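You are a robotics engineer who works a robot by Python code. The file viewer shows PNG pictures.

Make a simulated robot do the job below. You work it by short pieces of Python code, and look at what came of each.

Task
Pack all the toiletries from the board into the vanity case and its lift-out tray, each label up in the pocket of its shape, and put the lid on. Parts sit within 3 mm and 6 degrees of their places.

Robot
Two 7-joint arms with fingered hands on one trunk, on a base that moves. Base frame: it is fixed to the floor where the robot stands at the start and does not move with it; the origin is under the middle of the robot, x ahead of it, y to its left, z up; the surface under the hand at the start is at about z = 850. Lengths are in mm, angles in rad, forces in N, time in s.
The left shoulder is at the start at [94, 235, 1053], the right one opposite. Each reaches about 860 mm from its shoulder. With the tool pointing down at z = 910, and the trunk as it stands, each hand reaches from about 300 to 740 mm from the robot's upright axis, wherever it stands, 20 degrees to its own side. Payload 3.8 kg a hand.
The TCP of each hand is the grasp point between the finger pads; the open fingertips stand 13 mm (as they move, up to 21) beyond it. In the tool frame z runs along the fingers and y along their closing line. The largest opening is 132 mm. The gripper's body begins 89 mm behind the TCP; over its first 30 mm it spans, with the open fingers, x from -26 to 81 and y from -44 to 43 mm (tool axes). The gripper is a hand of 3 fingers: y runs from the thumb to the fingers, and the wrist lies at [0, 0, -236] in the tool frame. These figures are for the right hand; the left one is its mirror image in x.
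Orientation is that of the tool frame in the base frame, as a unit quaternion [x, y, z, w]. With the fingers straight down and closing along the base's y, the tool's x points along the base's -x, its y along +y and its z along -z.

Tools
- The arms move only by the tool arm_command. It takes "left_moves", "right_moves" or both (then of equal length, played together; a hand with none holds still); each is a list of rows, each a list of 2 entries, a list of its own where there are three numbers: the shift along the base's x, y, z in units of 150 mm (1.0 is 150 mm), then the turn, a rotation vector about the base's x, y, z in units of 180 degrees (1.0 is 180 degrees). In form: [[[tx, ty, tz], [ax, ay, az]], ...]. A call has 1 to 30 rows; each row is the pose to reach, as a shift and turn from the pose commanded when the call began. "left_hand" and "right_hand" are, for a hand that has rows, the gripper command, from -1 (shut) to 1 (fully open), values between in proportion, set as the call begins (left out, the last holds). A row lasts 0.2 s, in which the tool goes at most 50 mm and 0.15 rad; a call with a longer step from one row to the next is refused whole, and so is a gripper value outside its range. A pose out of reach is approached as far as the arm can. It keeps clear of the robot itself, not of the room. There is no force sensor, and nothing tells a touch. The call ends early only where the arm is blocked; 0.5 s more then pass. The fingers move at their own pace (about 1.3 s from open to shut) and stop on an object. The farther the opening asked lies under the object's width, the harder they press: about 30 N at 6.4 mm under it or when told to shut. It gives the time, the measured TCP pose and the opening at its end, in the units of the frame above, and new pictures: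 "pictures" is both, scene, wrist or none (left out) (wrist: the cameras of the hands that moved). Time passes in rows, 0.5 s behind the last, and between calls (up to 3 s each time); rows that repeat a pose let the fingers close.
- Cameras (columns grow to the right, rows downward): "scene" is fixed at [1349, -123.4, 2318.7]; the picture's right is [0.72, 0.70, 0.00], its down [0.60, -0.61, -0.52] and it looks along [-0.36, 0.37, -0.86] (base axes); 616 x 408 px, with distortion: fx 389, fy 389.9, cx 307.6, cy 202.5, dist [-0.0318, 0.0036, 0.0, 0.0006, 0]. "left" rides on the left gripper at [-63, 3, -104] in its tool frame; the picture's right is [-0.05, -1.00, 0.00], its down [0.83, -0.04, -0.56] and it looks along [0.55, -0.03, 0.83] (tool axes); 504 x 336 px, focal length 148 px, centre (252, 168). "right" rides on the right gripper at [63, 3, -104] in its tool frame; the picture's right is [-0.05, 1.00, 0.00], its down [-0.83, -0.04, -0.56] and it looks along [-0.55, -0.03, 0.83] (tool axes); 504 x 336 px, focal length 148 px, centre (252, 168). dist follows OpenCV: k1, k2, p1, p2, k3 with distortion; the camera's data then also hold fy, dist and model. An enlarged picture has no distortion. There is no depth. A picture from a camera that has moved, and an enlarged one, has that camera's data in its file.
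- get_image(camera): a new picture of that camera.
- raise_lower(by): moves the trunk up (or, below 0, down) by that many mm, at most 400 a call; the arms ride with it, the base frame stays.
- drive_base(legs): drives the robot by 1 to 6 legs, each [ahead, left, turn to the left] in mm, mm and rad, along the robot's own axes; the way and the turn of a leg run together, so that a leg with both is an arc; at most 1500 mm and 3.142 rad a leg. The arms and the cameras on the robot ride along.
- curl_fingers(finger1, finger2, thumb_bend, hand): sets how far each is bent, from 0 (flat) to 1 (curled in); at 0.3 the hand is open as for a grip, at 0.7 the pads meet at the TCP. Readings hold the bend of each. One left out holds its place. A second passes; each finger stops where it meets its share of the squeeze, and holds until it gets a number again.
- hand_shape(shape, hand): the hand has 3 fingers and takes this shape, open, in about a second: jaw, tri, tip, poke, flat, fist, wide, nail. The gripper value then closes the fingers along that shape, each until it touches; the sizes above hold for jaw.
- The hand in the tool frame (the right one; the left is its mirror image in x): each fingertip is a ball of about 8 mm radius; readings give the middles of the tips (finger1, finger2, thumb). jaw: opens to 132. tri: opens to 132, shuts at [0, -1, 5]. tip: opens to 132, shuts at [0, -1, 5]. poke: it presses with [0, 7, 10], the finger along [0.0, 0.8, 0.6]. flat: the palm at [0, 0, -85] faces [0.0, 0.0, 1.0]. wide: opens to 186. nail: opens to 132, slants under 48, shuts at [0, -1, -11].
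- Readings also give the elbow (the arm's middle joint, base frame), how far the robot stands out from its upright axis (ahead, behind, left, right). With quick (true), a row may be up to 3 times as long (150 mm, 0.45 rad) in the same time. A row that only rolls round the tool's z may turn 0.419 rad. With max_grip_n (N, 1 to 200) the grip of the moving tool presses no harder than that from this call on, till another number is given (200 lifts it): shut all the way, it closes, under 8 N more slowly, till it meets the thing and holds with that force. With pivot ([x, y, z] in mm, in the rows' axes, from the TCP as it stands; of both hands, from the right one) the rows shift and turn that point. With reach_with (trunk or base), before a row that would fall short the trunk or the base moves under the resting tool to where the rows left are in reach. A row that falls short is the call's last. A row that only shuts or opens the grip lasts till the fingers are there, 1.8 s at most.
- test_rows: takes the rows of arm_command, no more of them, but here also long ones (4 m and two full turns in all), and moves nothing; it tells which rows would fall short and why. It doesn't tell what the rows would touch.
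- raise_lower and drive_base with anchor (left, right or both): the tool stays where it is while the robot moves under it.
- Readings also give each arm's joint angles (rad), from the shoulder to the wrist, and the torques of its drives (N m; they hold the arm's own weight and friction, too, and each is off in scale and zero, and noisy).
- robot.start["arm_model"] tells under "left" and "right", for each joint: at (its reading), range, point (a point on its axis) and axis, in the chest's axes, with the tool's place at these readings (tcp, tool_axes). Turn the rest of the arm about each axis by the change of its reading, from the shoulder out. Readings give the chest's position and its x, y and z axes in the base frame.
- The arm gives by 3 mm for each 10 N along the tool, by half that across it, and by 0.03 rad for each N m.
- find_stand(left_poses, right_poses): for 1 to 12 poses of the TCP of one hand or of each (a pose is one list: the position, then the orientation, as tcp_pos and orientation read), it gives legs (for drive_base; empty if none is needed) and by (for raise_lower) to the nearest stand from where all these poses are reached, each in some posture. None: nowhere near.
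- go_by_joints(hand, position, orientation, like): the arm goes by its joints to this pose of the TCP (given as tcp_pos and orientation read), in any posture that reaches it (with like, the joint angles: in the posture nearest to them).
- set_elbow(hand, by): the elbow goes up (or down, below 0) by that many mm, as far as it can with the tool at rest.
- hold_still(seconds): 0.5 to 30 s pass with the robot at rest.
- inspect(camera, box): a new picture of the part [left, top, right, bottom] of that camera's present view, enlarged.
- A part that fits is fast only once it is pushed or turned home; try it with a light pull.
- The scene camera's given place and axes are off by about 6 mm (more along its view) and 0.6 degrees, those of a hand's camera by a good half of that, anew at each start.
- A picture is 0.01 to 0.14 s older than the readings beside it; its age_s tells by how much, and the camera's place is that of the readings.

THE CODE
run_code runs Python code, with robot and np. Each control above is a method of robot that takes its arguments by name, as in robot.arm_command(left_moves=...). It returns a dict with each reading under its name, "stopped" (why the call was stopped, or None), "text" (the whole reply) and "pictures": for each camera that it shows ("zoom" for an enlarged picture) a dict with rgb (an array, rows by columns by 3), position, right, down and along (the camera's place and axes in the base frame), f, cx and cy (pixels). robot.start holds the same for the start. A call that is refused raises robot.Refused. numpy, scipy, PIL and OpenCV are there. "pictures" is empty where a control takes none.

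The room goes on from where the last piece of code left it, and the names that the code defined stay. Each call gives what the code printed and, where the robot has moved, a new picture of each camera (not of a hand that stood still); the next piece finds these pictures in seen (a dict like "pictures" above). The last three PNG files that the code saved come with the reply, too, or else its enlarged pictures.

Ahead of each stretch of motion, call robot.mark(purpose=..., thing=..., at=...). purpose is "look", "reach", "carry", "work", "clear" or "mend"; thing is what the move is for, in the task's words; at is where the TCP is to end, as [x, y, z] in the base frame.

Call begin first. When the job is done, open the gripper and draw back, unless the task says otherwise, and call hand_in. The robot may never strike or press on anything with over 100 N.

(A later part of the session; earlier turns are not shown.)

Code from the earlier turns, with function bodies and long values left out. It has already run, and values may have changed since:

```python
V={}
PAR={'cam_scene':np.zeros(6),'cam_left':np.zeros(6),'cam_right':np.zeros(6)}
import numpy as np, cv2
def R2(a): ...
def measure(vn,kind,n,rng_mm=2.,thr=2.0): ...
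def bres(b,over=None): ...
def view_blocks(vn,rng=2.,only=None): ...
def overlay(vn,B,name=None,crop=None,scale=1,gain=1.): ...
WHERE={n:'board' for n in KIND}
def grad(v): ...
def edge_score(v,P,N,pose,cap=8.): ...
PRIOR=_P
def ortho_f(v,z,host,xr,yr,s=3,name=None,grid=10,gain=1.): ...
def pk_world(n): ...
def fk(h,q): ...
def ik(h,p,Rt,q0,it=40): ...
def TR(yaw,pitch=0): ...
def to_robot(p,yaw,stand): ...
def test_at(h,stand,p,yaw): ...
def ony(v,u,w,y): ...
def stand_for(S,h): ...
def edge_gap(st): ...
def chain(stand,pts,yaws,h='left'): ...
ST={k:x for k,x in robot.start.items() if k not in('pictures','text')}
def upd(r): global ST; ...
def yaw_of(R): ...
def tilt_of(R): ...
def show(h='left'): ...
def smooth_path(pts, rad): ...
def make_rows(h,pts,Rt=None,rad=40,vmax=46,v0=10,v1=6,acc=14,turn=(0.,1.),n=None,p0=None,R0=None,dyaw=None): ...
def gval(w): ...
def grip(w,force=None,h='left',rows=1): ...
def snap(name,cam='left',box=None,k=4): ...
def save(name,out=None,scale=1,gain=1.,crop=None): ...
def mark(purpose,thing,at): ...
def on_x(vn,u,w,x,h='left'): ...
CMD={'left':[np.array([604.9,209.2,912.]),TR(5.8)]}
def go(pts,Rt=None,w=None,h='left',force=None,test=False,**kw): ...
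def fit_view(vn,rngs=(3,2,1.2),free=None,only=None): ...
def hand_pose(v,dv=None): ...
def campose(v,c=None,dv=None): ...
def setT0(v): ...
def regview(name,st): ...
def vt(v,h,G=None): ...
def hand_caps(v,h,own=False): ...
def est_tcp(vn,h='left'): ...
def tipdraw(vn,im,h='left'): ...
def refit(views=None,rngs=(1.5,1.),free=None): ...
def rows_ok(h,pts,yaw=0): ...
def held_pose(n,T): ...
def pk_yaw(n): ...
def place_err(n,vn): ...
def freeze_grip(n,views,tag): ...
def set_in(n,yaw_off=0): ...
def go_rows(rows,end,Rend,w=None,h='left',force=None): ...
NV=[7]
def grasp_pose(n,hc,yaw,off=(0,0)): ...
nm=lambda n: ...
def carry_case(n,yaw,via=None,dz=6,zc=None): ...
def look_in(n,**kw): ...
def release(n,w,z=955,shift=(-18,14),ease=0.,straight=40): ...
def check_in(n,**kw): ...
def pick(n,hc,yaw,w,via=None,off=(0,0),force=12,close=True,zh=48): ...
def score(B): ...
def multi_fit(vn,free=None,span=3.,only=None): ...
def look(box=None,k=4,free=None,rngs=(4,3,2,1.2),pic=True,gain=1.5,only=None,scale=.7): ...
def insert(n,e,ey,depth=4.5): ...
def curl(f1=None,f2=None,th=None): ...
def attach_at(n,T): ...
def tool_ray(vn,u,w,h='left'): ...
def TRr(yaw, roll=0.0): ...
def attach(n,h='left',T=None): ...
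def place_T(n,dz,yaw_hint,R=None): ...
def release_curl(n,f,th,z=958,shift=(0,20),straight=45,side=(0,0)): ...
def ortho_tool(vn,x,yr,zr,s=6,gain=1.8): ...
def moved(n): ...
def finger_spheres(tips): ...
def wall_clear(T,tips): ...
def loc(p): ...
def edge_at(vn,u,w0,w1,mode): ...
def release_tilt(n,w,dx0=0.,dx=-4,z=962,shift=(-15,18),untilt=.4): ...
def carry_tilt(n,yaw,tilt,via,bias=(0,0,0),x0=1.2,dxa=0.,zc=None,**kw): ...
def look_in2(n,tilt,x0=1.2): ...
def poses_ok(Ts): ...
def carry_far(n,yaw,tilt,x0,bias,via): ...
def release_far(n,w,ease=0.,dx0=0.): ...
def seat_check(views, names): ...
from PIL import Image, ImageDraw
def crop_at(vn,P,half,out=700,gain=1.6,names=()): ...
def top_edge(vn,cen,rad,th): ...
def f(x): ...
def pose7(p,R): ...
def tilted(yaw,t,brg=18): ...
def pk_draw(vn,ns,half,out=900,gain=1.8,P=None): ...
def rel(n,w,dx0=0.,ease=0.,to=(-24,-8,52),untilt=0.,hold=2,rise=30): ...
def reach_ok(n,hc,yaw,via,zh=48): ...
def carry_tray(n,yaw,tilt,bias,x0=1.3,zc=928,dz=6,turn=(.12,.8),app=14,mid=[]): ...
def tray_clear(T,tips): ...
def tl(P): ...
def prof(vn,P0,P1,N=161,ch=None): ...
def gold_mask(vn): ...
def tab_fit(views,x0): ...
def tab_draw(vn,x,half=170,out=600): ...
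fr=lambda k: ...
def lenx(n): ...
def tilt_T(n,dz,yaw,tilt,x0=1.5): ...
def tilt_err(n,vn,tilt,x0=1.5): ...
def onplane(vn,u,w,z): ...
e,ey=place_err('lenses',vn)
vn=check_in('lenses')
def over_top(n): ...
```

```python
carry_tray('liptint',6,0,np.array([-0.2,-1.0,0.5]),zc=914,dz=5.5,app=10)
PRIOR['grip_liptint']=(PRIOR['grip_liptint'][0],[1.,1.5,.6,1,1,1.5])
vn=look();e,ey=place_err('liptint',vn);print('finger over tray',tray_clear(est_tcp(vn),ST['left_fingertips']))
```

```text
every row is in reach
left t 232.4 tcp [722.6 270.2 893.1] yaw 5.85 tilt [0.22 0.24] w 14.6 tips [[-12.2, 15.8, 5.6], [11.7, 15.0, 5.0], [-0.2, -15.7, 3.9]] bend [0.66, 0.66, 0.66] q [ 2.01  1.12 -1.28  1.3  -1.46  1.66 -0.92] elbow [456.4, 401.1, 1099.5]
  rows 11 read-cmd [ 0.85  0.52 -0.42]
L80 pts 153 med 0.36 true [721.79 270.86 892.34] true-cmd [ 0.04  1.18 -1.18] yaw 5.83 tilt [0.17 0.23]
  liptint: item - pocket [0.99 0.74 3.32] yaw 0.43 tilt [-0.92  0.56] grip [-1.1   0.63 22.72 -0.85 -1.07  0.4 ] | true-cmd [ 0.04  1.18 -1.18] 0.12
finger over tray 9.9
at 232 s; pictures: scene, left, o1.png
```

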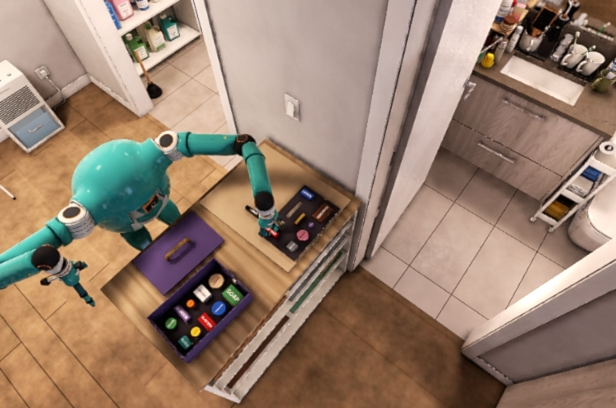

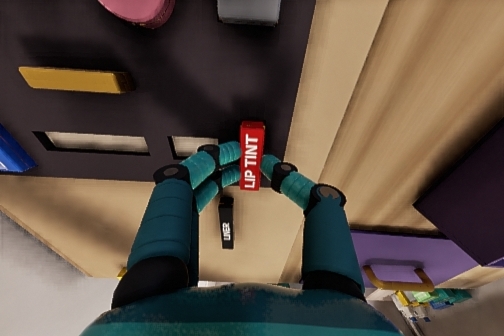

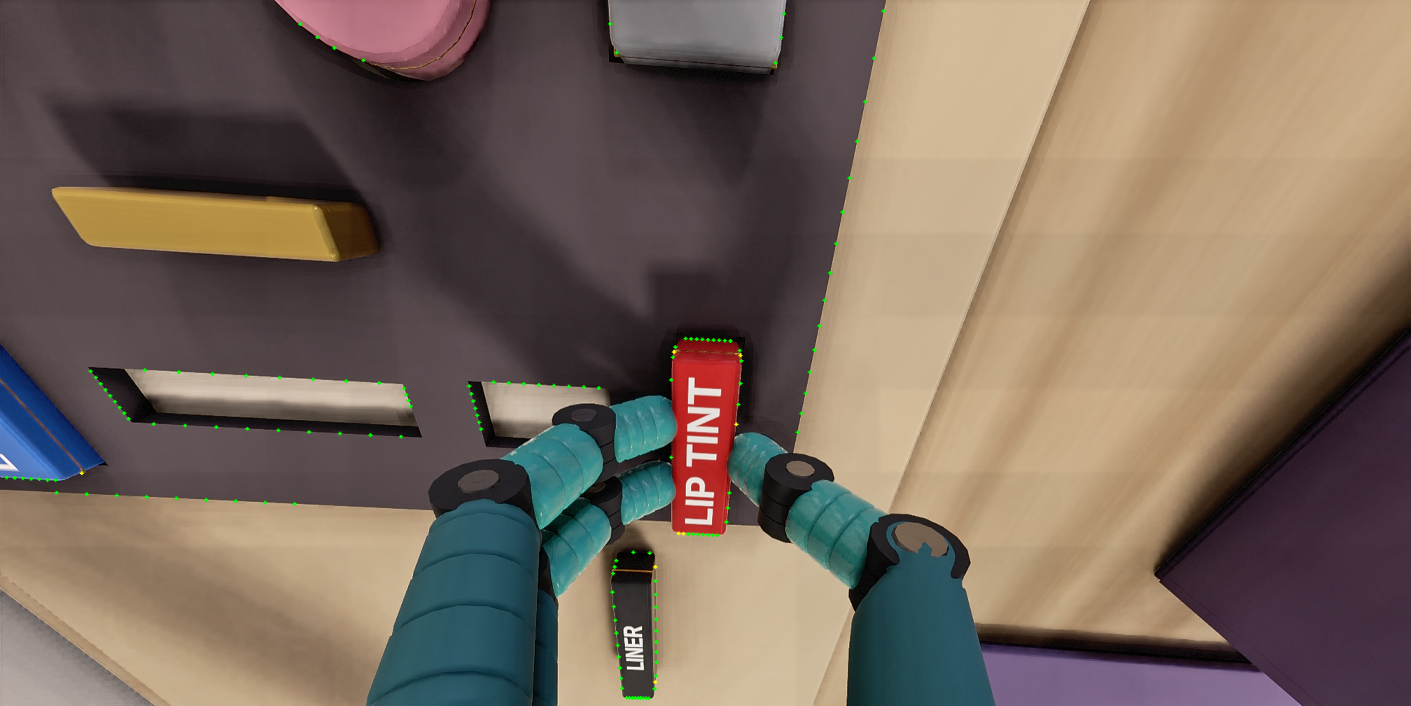

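```python
n='liptint';g=np.array([0.2,0.5,24.,0,0,0.2]);PAR['grip_'+n]=g.copy();PRIOR['grip_'+n]=(g,[.6,1.5,2.5,1,2,1.5])
B,sd=fit_view('L80',(3,2,1.2));e,ey=place_err(n,'L80');print([np.round(np.median(np.abs(bres(b))),2) for b in B if b.get('n')==n and b['kind']=='item'])
W=Image.new('RGB',(1400,700))
W.paste(crop_at('L79',held_pose(n,est_tcp('L79'))[0]+[0,0,10],190),(0,0));W.paste(crop_at('L80',held_pose(n,est_tcp('L80'))[0]+[0,0,10],190,gain=2.4,names=[n]),(700,0));W.save('a1.png')
```

```text
liptint: item - pocket [0.09 0.7  1.58] yaw 0.35 tilt [0.84 0.29] grip [-0.21  0.69 24.46 -0.4   0.66  0.33] | true-cmd [ 0.04  1.18 -1.18] 0.12
[np.float64(0.17)]
at 232 s; pictures: a1.png
```

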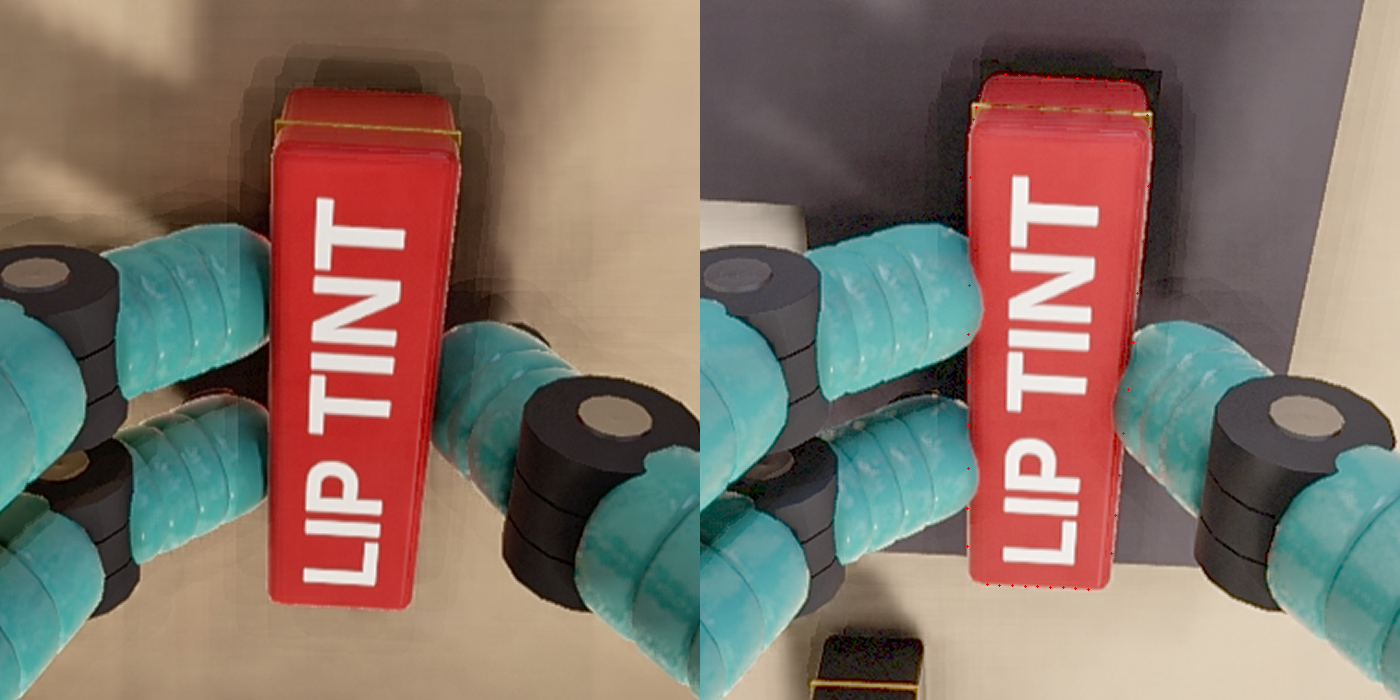

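```python
c,R=CMD['left'];R1=R2(-.3)@R;rv=[0,0,-.3/180]
go_rows([[[0,-.5/150,z/150],rv] for z in (-0.8,-3.5,-6.2)],c+[0,-.5,-6.2],R1)
e2,_=look_in('liptint');print('finger over tray',tray_clear(est_tcp('L%d'%NV[0]),ST['left_fingertips']))
```

```text
left t 233.3 tcp [721.7 271.9 885.1] yaw 5.39 tilt [0.34 0.13] w 14.6 tips [[-12.2, 15.8, 5.6], [11.7, 15.0, 5.0], [-0.2, -15.7, 3.9]] bend [0.66, 0.66, 0.66] q [ 2.    1.12 -1.28  1.31 -1.46  1.65 -0.92] elbow [457.5, 402.9, 1095.5]
  rows 3 read-cmd [-0.05  2.72 -2.22]
  liptint: item - pocket [-0.3   0.24 -4.66] yaw 0.00 tilt [1.38 0.4 ] grip [-0.5   0.64 24.24 -0.53  1.28  0.43] | true-cmd [-0.67  1.2  -1.43] -0.04
finger over tray 3.5
at 233 s; pictures: scene, left, o1.png
```

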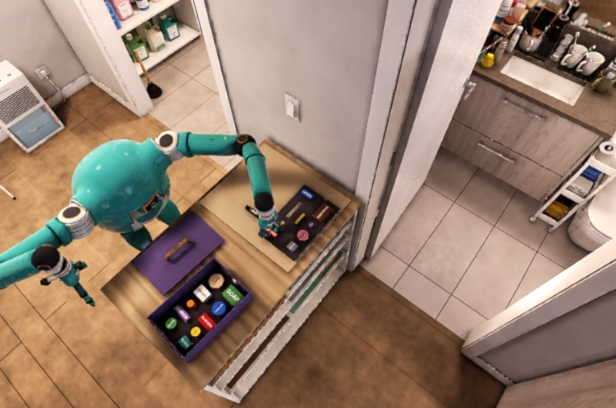

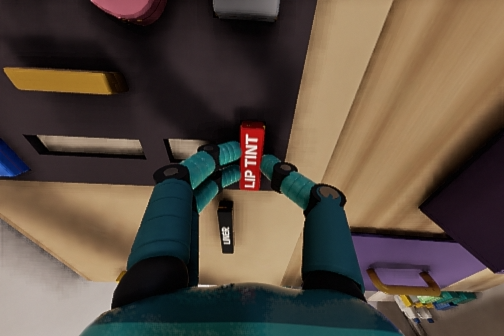

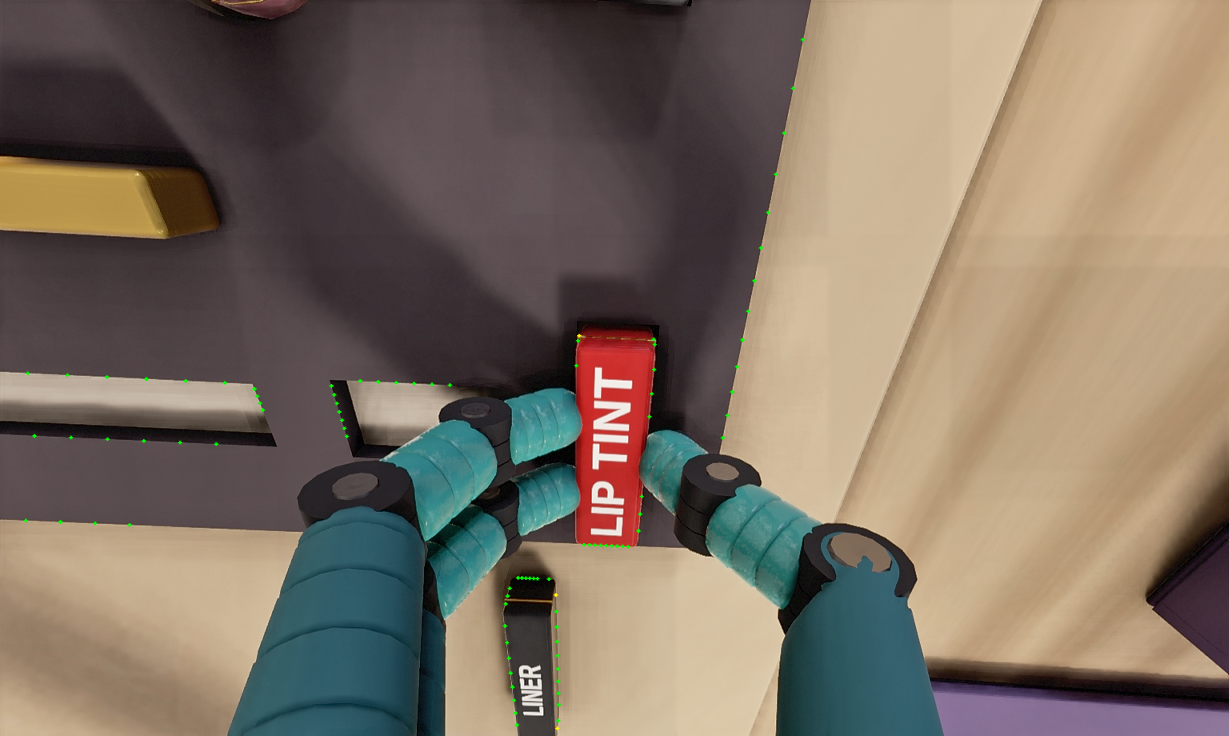

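```python
rel('liptint',44,ease=0.0,to=(-34,16,42),hold=2,rise=26)
vn=check_in('liptint');seat_check([vn],['liptint'])
for n_ in WHERE:
    ks=[k for k in PAR if k.startswith('grip_'+n_)]
    if ks:
        v0=[k for k in V if V[k]['where'].get(n_)=='left'][0];t=np.array(V[v0]['st']['left_fingertips'])
        print(n_,PAR['dim_'+n_].round(1),[(k[5+len(n_):],round(float(PAR[k][2]-PAR['dim_'+n_][-1]),1)) for k in ks],'tips z',t[:,2],'w',V[v0]['st']['left_grip_width'])
```

```text
left t 236.0 tcp [687.9 287.1 927.8] yaw 5.39 tilt [0.34 0.02] w 43.3 tips [[-12.4, 30.8, 5.3], [12.0, 29.6, 5.3], [0.2, -30.8, 3.9]] bend [0.57, 0.57, 0.57] q [ 2.04  1.24 -1.24  1.44 -1.41  1.72 -0.88] elbow [429.4, 429.9, 1113.9]
  rows 6 read-cmd [ 0.15  1.92 -1.52]
L82 pts 194 med 0.36 true [688.3  286.7  929.12] true-cmd [ 0.55  1.52 -0.19] yaw 5.38 tilt [ 0.27 -0.05]
   liptint in pocket offset [-1.07 -0.02] yaw 0.27105301766103185 resid [0.22]
liptint    pts  22 offset [-0.73 -0.24] dz 0.66 tilt [-1.23 -1.08] res 0.15
shadows [85.1 49.4 17. ] [('', 2.7), ('_p', 2.6), ('_h69', 2.8), ('_h70', 2.5)] tips z [4.8 5.2 4.2] w 79.4
buffer [73.  23.6 23.5] [('', -0.8), ('_p', -0.4), ('_h18', -0.6)] tips z [4.8 4.6 3.8] w 20.3
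soap [73.2 49.4 27.3] [('', -2.9), ('_a', -0.3), ('_p', -0.3), ('_q', -2.5), ('_r', -3.0), ('_h39', -3.1)] tips z [5.  5.1 2.6] w 78.7
plasters [65.  35.3 19.7] [('', 0.3), ('_old', -0.5), ('_a', 0.8)] tips z [5.4 5.4 3.5] w 30.6
lenses [56.5 28.6 19.2] [('', 0.8), ('_p', 0.9), ('_h77', 0.8)] tips z [5.  5.3 2.1] w 26.0
powder [57.5 21.7] [('', 0.8), ('_p', 0.9), ('_h43', 0.7)] tips z [4.4 5.5 4.2] w 50.9
liptint [61.4 18.6 20.1] [('', 4.2), ('_p', 1.1), ('_h81', 4.4)] tips z [5.6 5.  3.3] w 15.4
swabs [55.7 41.7 29.2] [('', 0.4), ('_p', 0.5), ('_h14', 0.5)] tips z [5.3 5.5 3.7] w 36.6
rouge [46.6 18.5] [('', 0.6), ('_p', 1.0), ('_h61', 0.7)] tips z [5.6 5.6 3.8] w 39.6
nightbalm [51.5 31.3] [('', -1.3), ('_p', -1.0), ('_h10', -1.4)] tips z [4.7 4.5 4. ] w 44.8
lipbalm [33.4 23.4] [('', -0.5), ('_p', 0.8), ('_h52', -0.4)] tips z [5.  5.3 3.8] w 28.9
earplugs [26.6 29.2] [('', -1.4), ('_p', -1.0), ('_h22', -1.3)] tips z [4.9 4.7 4. ] w 18.9
brows [34.6 34.6 18.4] [('', 1.5), ('_p', 2.1), ('_h65', 1.6)] tips z [4.8 4.7 4.1] w 30.5
floss [43.4 29.4 23.3] [('', -3.4), ('_p', -2.6), ('_h47', -3.3), ('_h48', -3.4)] tips z [4.6 4.5 4. ] w 39.2
glitter [20.8 21.5] [('', 2.3), ('_p', 2.3), ('_h57', 2.3)] tips z [6.  4.5 4.4] w 12.4
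mints [40.4 21.4] [('', 0.5), ('_p', 0.6), ('_h29', 0.4)] tips z [5.5 6.1 0.6] w 39.1
at 236 s; pictures: scene, left, o1.png
```

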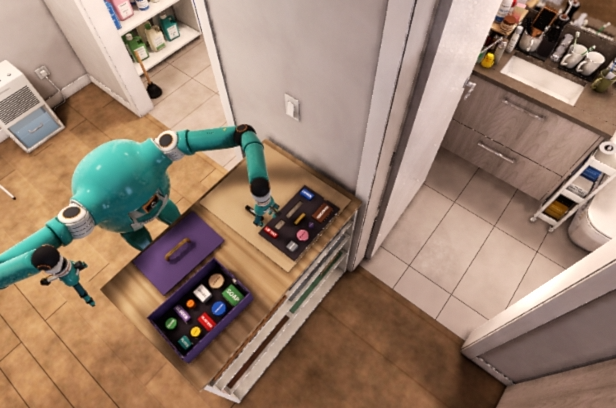

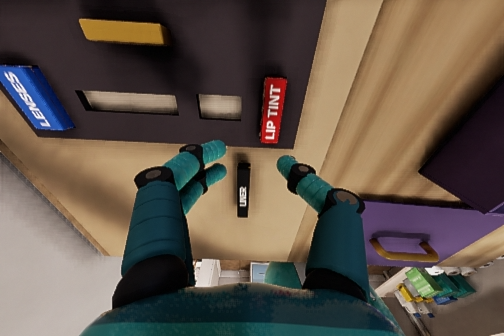

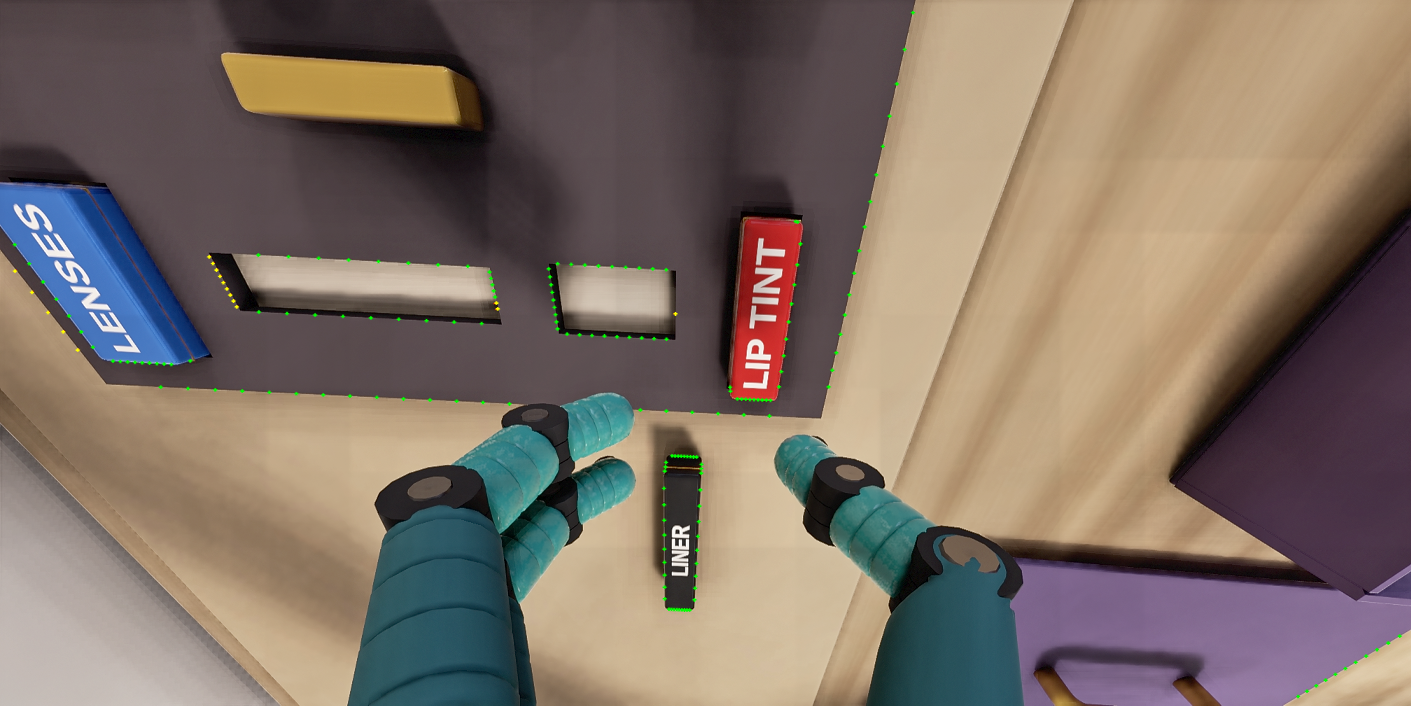

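```python
def pick2(n,hc,yaw,w,zh=44,force=14):
    assert reach_ok(n,hc,yaw,[],zh=zh)
    pick(n,hc,yaw,w,via=[],close=False,zh=zh)
    r=upd(robot.arm_command(left_moves=[[[0,0,0],[0,0,0]]]*2,left_hand=-1,max_grip_n=force));show('left')
    attach(n);vn=look();print('  grip',PAR['grip_'+n],'top at tool z %.2f'%(PAR['grip_'+n][2]-PAR['dim_'+n][-1]))
PB=np.array([-0.8,-1.1,0.4])
pick2('liner',14.3,5.7,44,zh=40)
```

```text
every row is in reach
left t 237.7 tcp [597.3 286.4 873.7] yaw 5.85 tilt [0.45 0.14] w 43.3 tips [[-12.4, 30.8, 5.3], [12.0, 29.6, 5.3], [0.2, -30.8, 3.9]] bend [0.57, 0.57, 0.57] q [ 1.91  1.48 -1.25  1.91 -1.4   1.56 -0.67] elbow [367.0, 477.6, 1108.9]
  rows 6 read-cmd [ 0.04  0.92 -0.51]
left t 239.5 tcp [597.5 286.4 874. ] yaw 5.96 tilt [ 0.35 -0.1 ] w 14.4 tips [[-11.7, 15.3, 4.4], [12.1, 14.9, 5.3], [-0.4, -14.7, 3.5]] bend [0.66, 0.66, 0.66] q [ 1.91  1.48 -1.25  1.91 -1.4   1.56 -0.67] elbow [367.0, 477.6, 1108.9]
attach liner [-0.57  0.2  19.19  0.    0.    0.  ]
L83 pts 36 med 0.34 true [597.46 285.93 873.92] true-cmd [ 0.2   0.44 -0.29] yaw 6.00 tilt [ 0.3  -0.08]
  grip [ 0.96  0.59 19.23  0.1  -1.19 -0.08] top at tool z 0.83
at 240 s; pictures: scene, left, o1.png
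```

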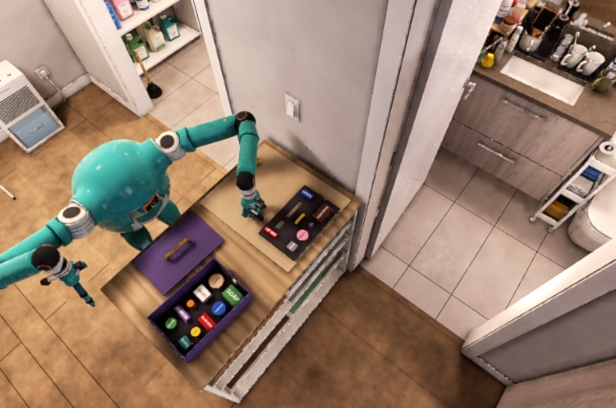

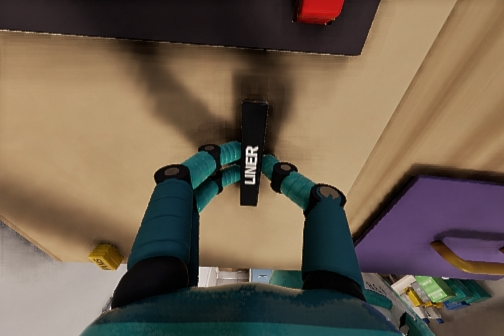

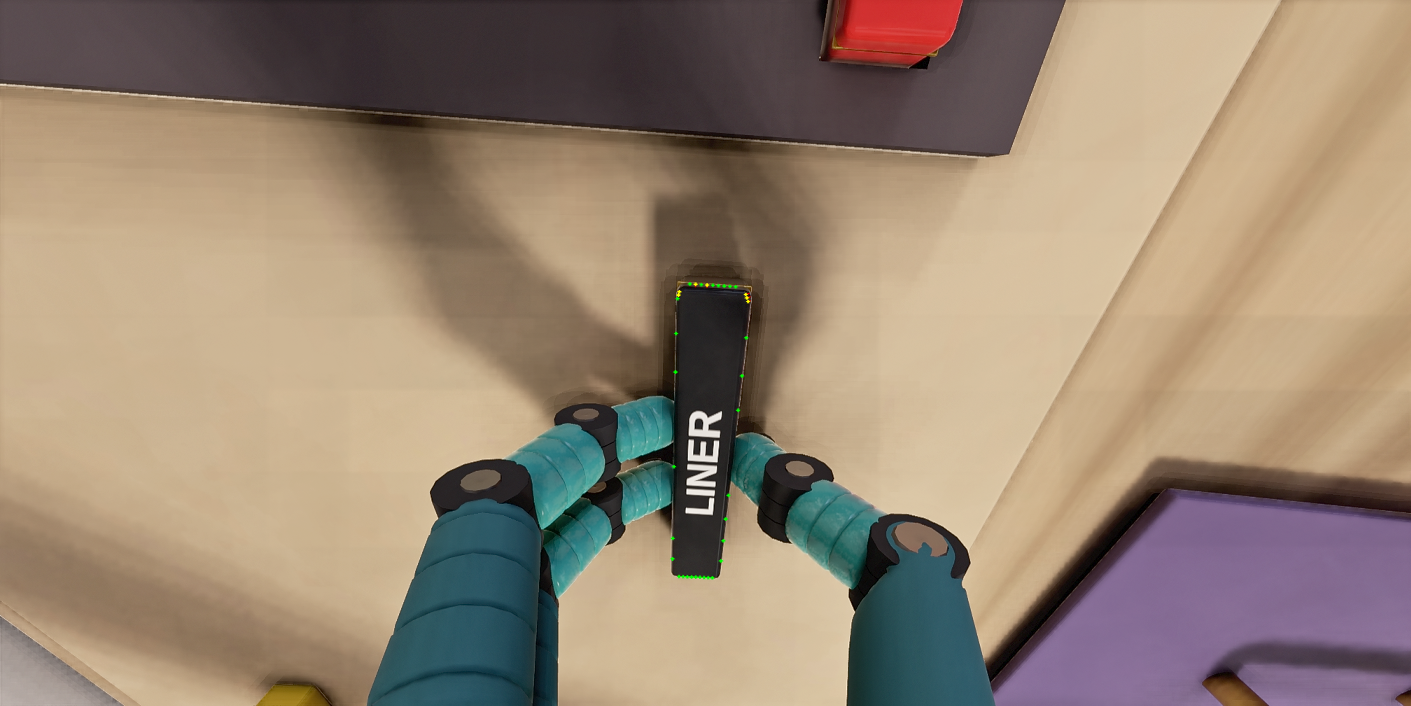

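```python
n='liner';g=PRIOR['grip_'+n][0].copy();g[3:5]=0;PRIOR['grip_'+n]=(g,[2,2,.6,.3,.3,2]);B,sd=fit_view('L83',(2,1.2));print(PAR['grip_'+n],[np.round(np.median(np.abs(bres(b))),2) for b in B])
carry_tray('liner',96,0,np.array([0.9,-0.9,0.4]),zc=912,dz=6,app=6,turn=(.1,.85))
PRIOR['grip_'+n]=(PRIOR['grip_'+n][0],[.7,1.5,1.5,.7,.7,1.5])
vn=look(gain=2.);e,ey=place_err(n,vn);print('finger over tray',tray_clear(est_tcp(vn),ST['left_fingertips']))
```

```text
[ 1.18  0.53 19.85  0.   -0.19 -0.1 ] [np.float64(0.5)]
every row is in reach
left t 242.9 tcp [706.3 423.1 891.7] yaw 96.00 tilt [-0.02  0.32] w 14.1 tips [[-11.7, 15.3, 4.4], [12.1, 14.9, 5.3], [-0.4, -14.7, 3.5]] bend [0.66, 0.66, 0.66] q [ 1.97  1.31 -1.33  1.12 -1.43  1.64  0.28] elbow [412.8, 445.2, 1106.5]
  rows 15 read-cmd [-1.42  2.82 -0.85]
L84 pts 161 med 0.51 true [705.74 422.59 891.14] true-cmd [-1.97  2.31 -1.41] yaw 95.94 tilt [-0.21  0.23]
  liner: item - pocket [-1.09  2.2   5.95] yaw -0.28 tilt [ 0.23 -0.  ] grip [ 0.33  0.39 18.9  -0.03 -0.21 -0.41] | true-cmd [-1.97  2.31 -1.41] 0.04
finger over tray 9.1
at 243 s; pictures: scene, left, o1.png
```

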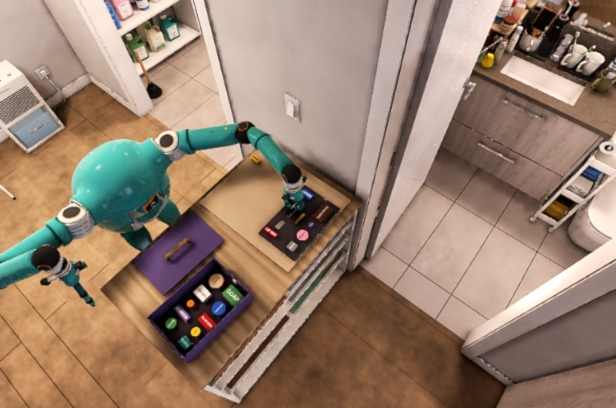

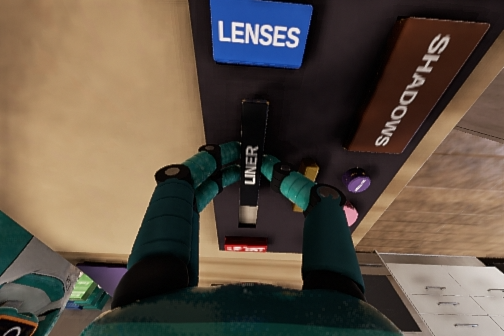

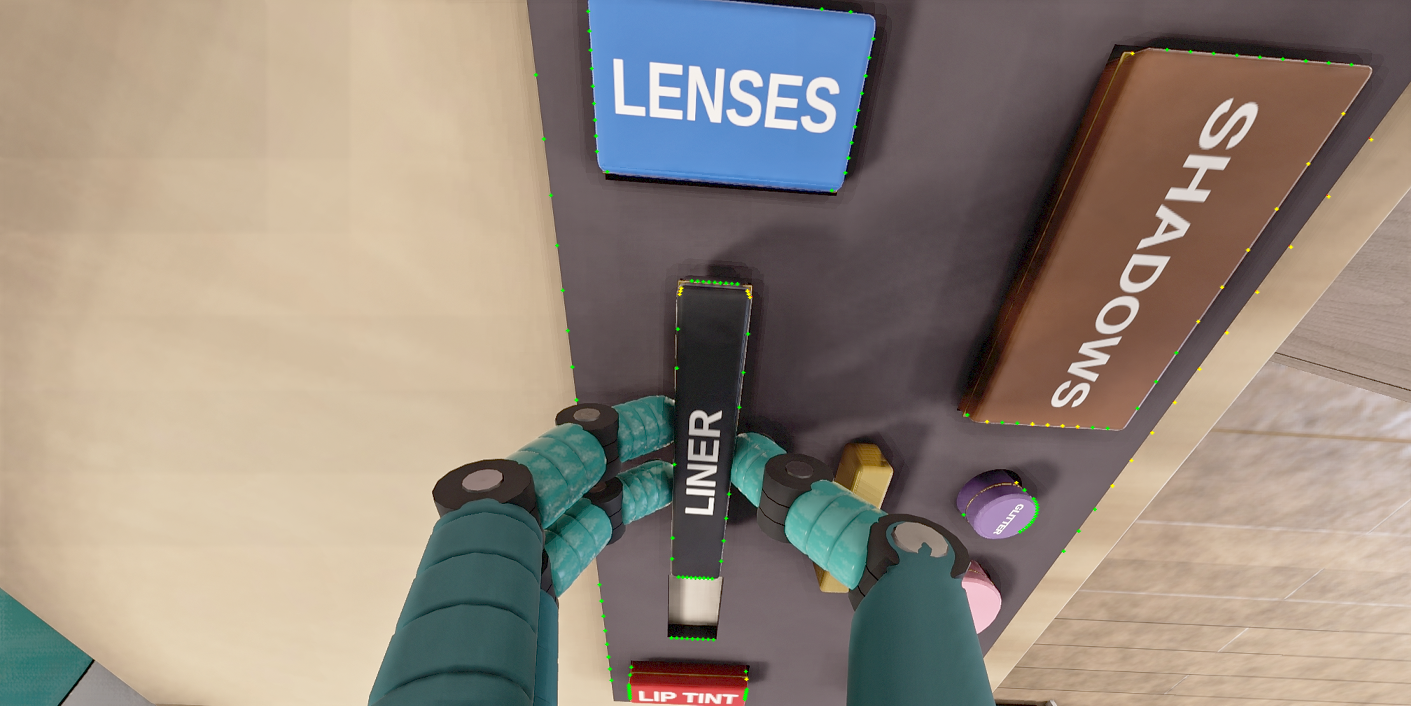

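```python
insert('liner',e*[.8,.85,1],ey*.8,depth=1.0)
n='liner';G_=PAR['grip_'+n].copy()
vn=look(gain=2.);e2,ey2=place_err(n,vn);print('finger over tray',tray_clear(est_tcp(vn),ST['left_fingertips']))
W=Image.new('RGB',(1400,700));pk=pk_world(n);ey_=R2(PAR['pose_tray'][2])[:,1]
W.paste(pk_draw(vn,[n],90,out=700,gain=2.6,P=pk+ey_*45),(0,0));W.paste(pk_draw(vn,[n],90,out=700,gain=2.6,P=pk-ey_*35),(700,0));W.save('a1.png')
```

```text
left t 243.8 tcp [709.  420.4 885. ] yaw 96.49 tilt [-0.1  0.4] w 14.1 tips [[-11.7, 15.3, 4.4], [12.1, 14.9, 5.3], [-0.4, -14.7, 3.5]] bend [0.66, 0.66, 0.66] q [ 1.96  1.31 -1.33  1.13 -1.43  1.63  0.29] elbow [412.5, 445.7, 1104.2]
  rows 4 read-cmd [ 0.41  1.99 -0.6 ]
L85 pts 145 med 0.39 true [707.17 420.32 885.71] true-cmd [-1.42  1.91  0.11] yaw 96.47 tilt [-0.19  0.2 ]
  liner: item - pocket [0.18 0.08 2.17] yaw 0.16 tilt [0.2  0.48] grip [ 0.17  0.54 17.24  0.03  0.29 -0.5 ] | true-cmd [-1.42  1.91  0.11] 0.34
finger over tray 3.7
at 244 s; pictures: scene, left, o1.png, a1.png
```

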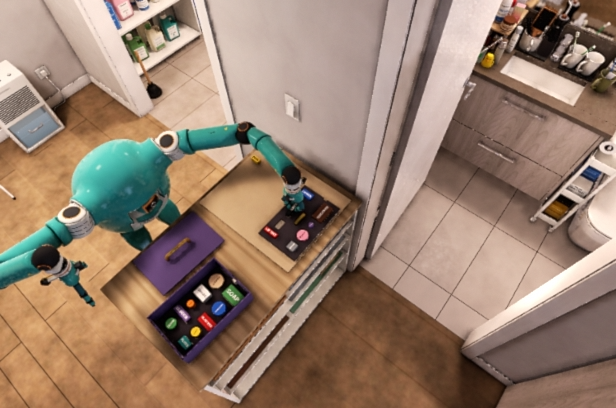

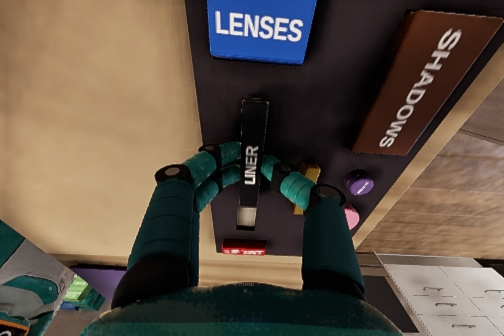

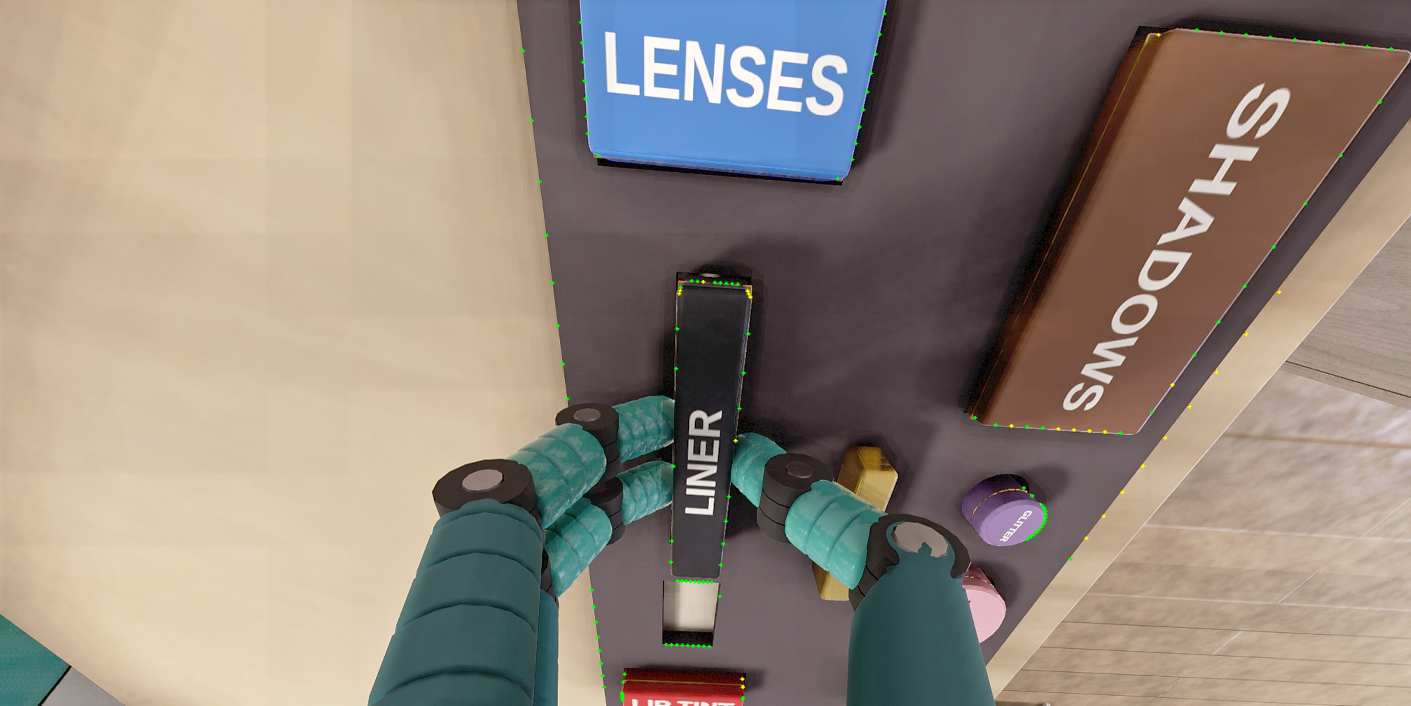

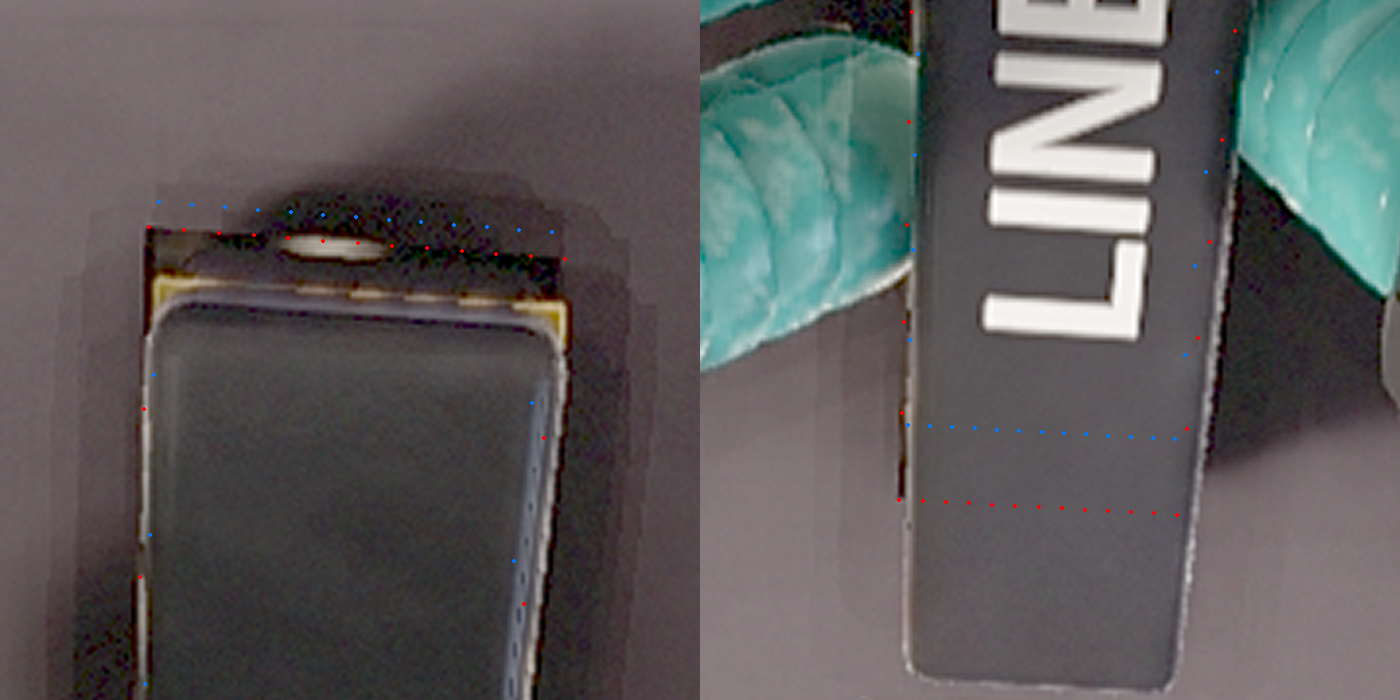

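```python
rel('liner',34,ease=-0.3,to=(-36,8,42),hold=3,rise=26)
vn=check_in('liner',gain=2.);seat_check([vn],['liner'])
```

```text
left t 246.4 tcp [673.  429.2 926.2] yaw 96.49 tilt [0.15 0.17] w 33.8 tips [[-11.4, 25.4, 5.4], [12.3, 25.2, 4.7], [0.1, -26.2, 4.3]] bend [0.6, 0.6, 0.6] q [ 2.    1.44 -1.3   1.28 -1.4   1.7   0.34] elbow [376.0, 467.8, 1123.1]
  rows 7 read-cmd [ 0.41  2.79 -1.4 ]
L86 pts 219 med 0.77 true [671.58 427.92 925.  ] true-cmd [-1.01  1.51 -2.6 ] yaw 96.39 tilt [ 0.   -0.05]
   liner in pocket offset [0.79 0.81] yaw 90.19173355453405 resid [0.19]
liner      pts  16 offset [0.66 0.61] dz 0.02 tilt [0.62 0.69] res 0.14
at 246 s; pictures: scene, left, o1.png
```

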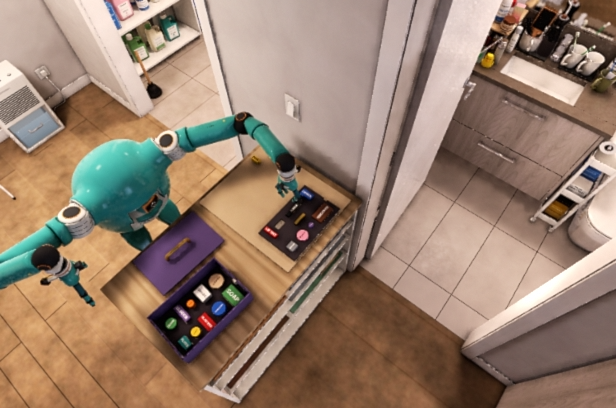

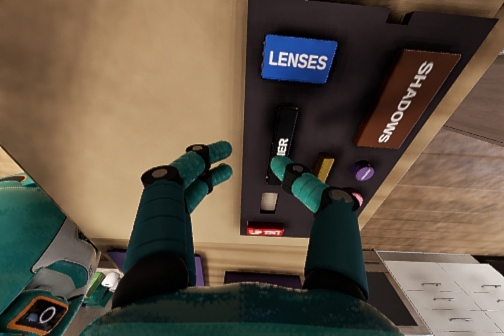

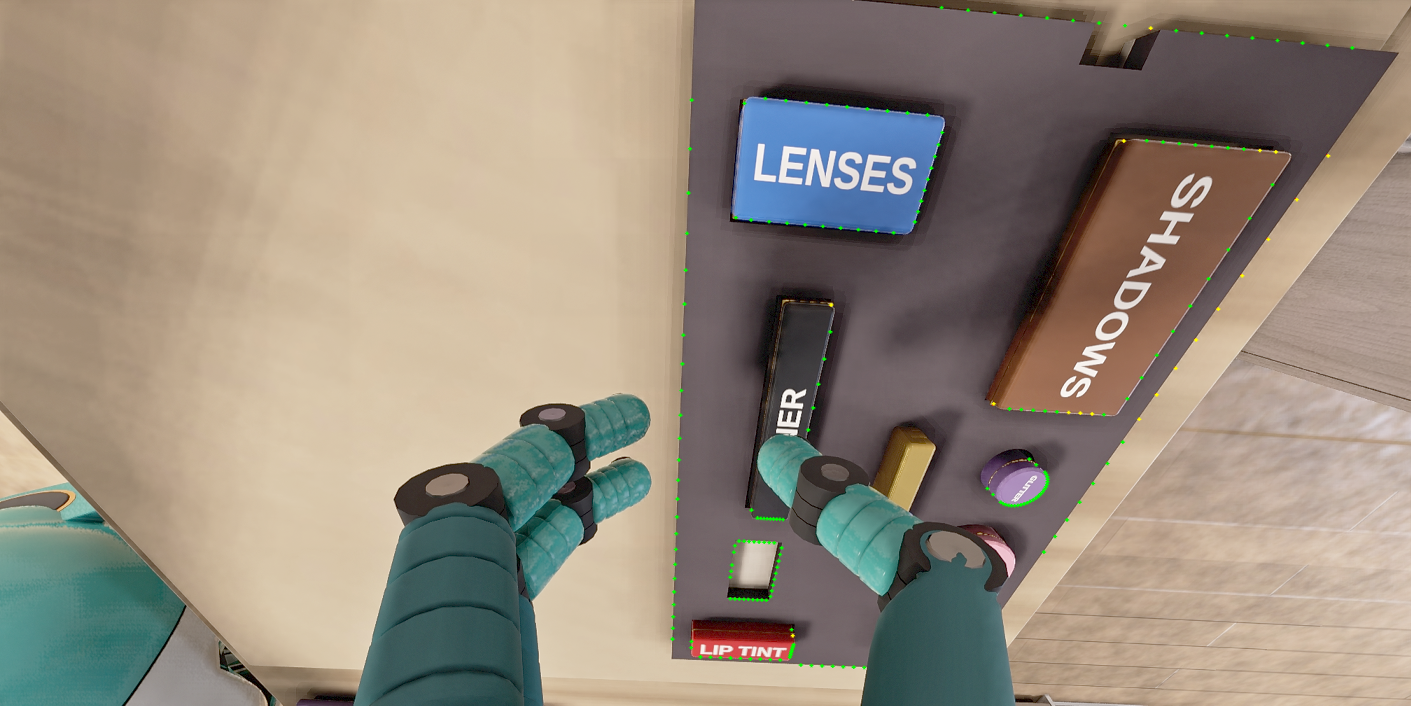

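```python
PB=np.array([-1.5,-0.9,0.1])
pick2('pins',14.3,5.7,46,zh=46)
```

```text
every row is in reach
left t 250.0 tcp [388.6 480.5 874.2] yaw 5.96 tilt [0.34 0.13] w 45.0 tips [[-11.3, 30.9, 4.7], [11.9, 31.2, 5.4], [-0.2, -32.6, 4.9]] bend [0.56, 0.56, 0.56] q [ 1.91  2.38 -1.52  2.2  -1.31  1.4  -1.33] elbow [91.7, 490.9, 1156.6]
  rows 16 read-cmd [1.62 1.89 0.29]
left t 251.7 tcp [388.8 480.6 874.5] yaw 5.96 tilt [0.34 0.13] w 19.8 tips [[-12.2, 17.3, 5.1], [12.3, 16.5, 5.0], [0.0, -18.5, 3.5]] bend [0.65, 0.65, 0.64] q [ 1.91  2.38 -1.52  2.19 -1.31  1.4  -1.33] elbow [91.7, 490.9, 1156.6]
attach pins [ 0.43 -0.8  19.69  0.    0.    0.  ]
L87 pts 28 med 0.36 true [387.56 479.82 873.77] true-cmd [ 0.58  1.2  -0.14] yaw 6.06 tilt [0.34 0.  ]
  grip [ 0.45 -0.   17.78 -0.19  1.58 -0.57] top at tool z -0.35
at 252 s; pictures: scene, left, o1.png
```

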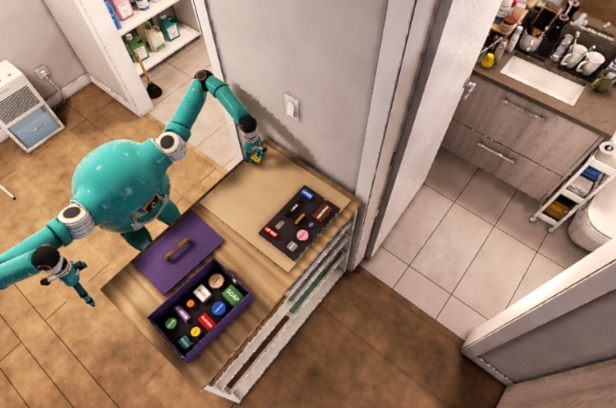

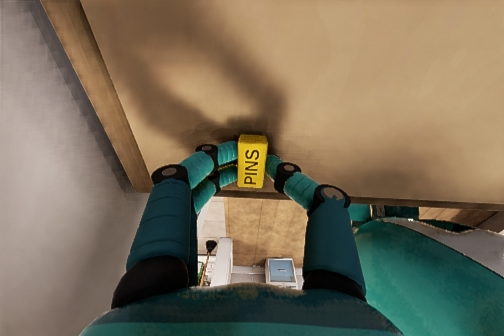

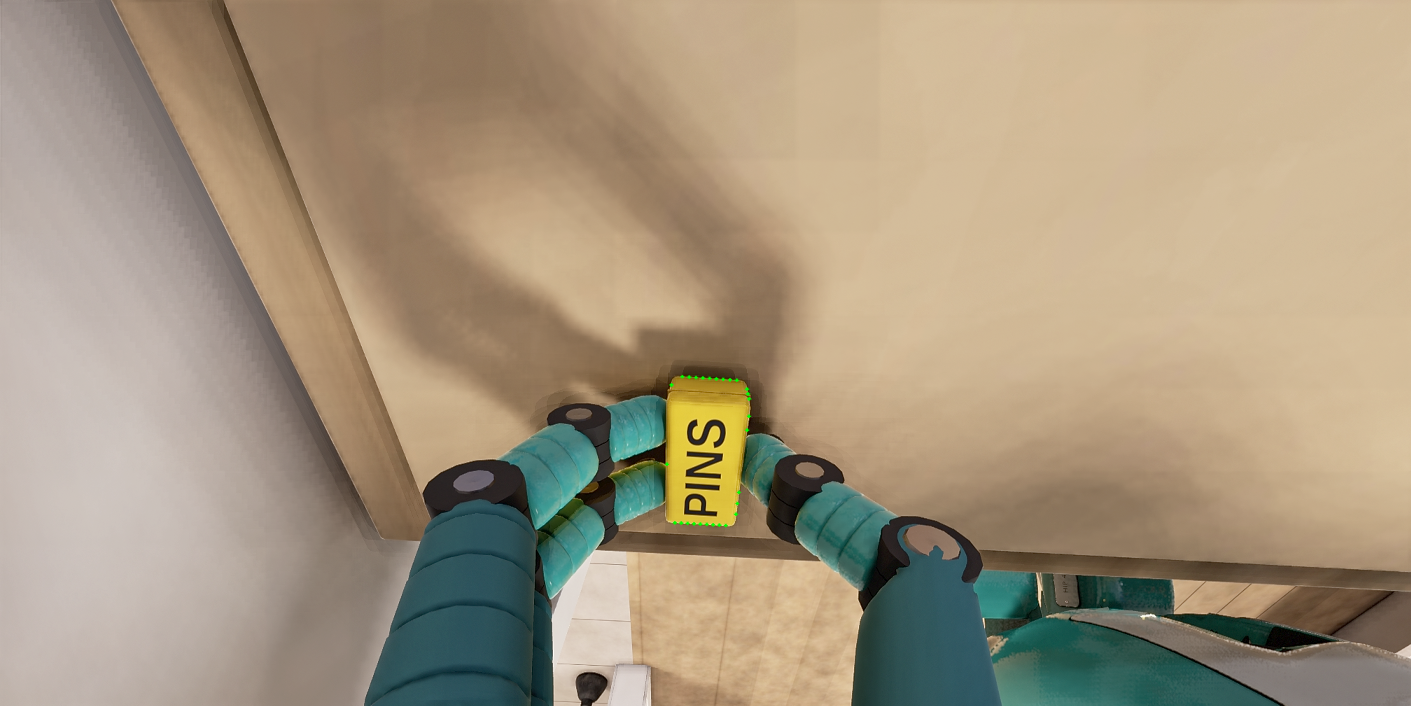

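```python
n='pins';g=PRIOR['grip_'+n][0].copy();g[2]=19.0;g[3:5]=0;PRIOR['grip_'+n]=(g,[2,2,.3,.5,.5,2]);B,sd=fit_view('L87',(2,1.2));print(PAR['grip_'+n],[np.round(np.median(np.abs(bres(b))),2) for b in B])
carry_tray('pins',96,0,np.array([1.3,-1.8,0.6]),zc=912,dz=6,app=8,turn=(.1,.85))
PRIOR['grip_'+n]=(PRIOR['grip_'+n][0],[.7,1.5,.7,.7,.7,1.5])
vn=look(gain=1.7);e,ey=place_err(n,vn);print('finger over tray',tray_clear(est_tcp(vn),ST['left_fingertips']))
```

```text
[ 0.66 -0.12 18.66 -0.01  0.29 -0.49] [np.float64(0.68)]
every row is in reach
left t 255.6 tcp [716.6 325.9 890. ] yaw 96.32 tilt [0.14 0.33] w 20.1 tips [[-12.2, 17.3, 5.1], [12.3, 16.5, 5.0], [0.0, -18.5, 3.5]] bend [0.65, 0.65, 0.64] q [ 2.02  1.21 -1.33  1.27 -1.42  1.63  0.54] elbow [433.9, 423.8, 1108.1]
  rows 17 read-cmd [-0.52  1.19 -1.56]
L88 pts 174 med 0.61 true [714.65 325.49 890.28] true-cmd [-2.47  0.78 -1.29] yaw 96.31 tilt [-0.05  0.27]
  pins: item - pocket [-1.43 -0.49  6.58] yaw -0.13 tilt [0.16 0.85] grip [ 0.1   0.   17.4  -0.02  0.81 -0.64] | true-cmd [-2.47  0.78 -1.29] 0.01
finger over tray 8.5
at 256 s; pictures: scene, left, o1.png
```

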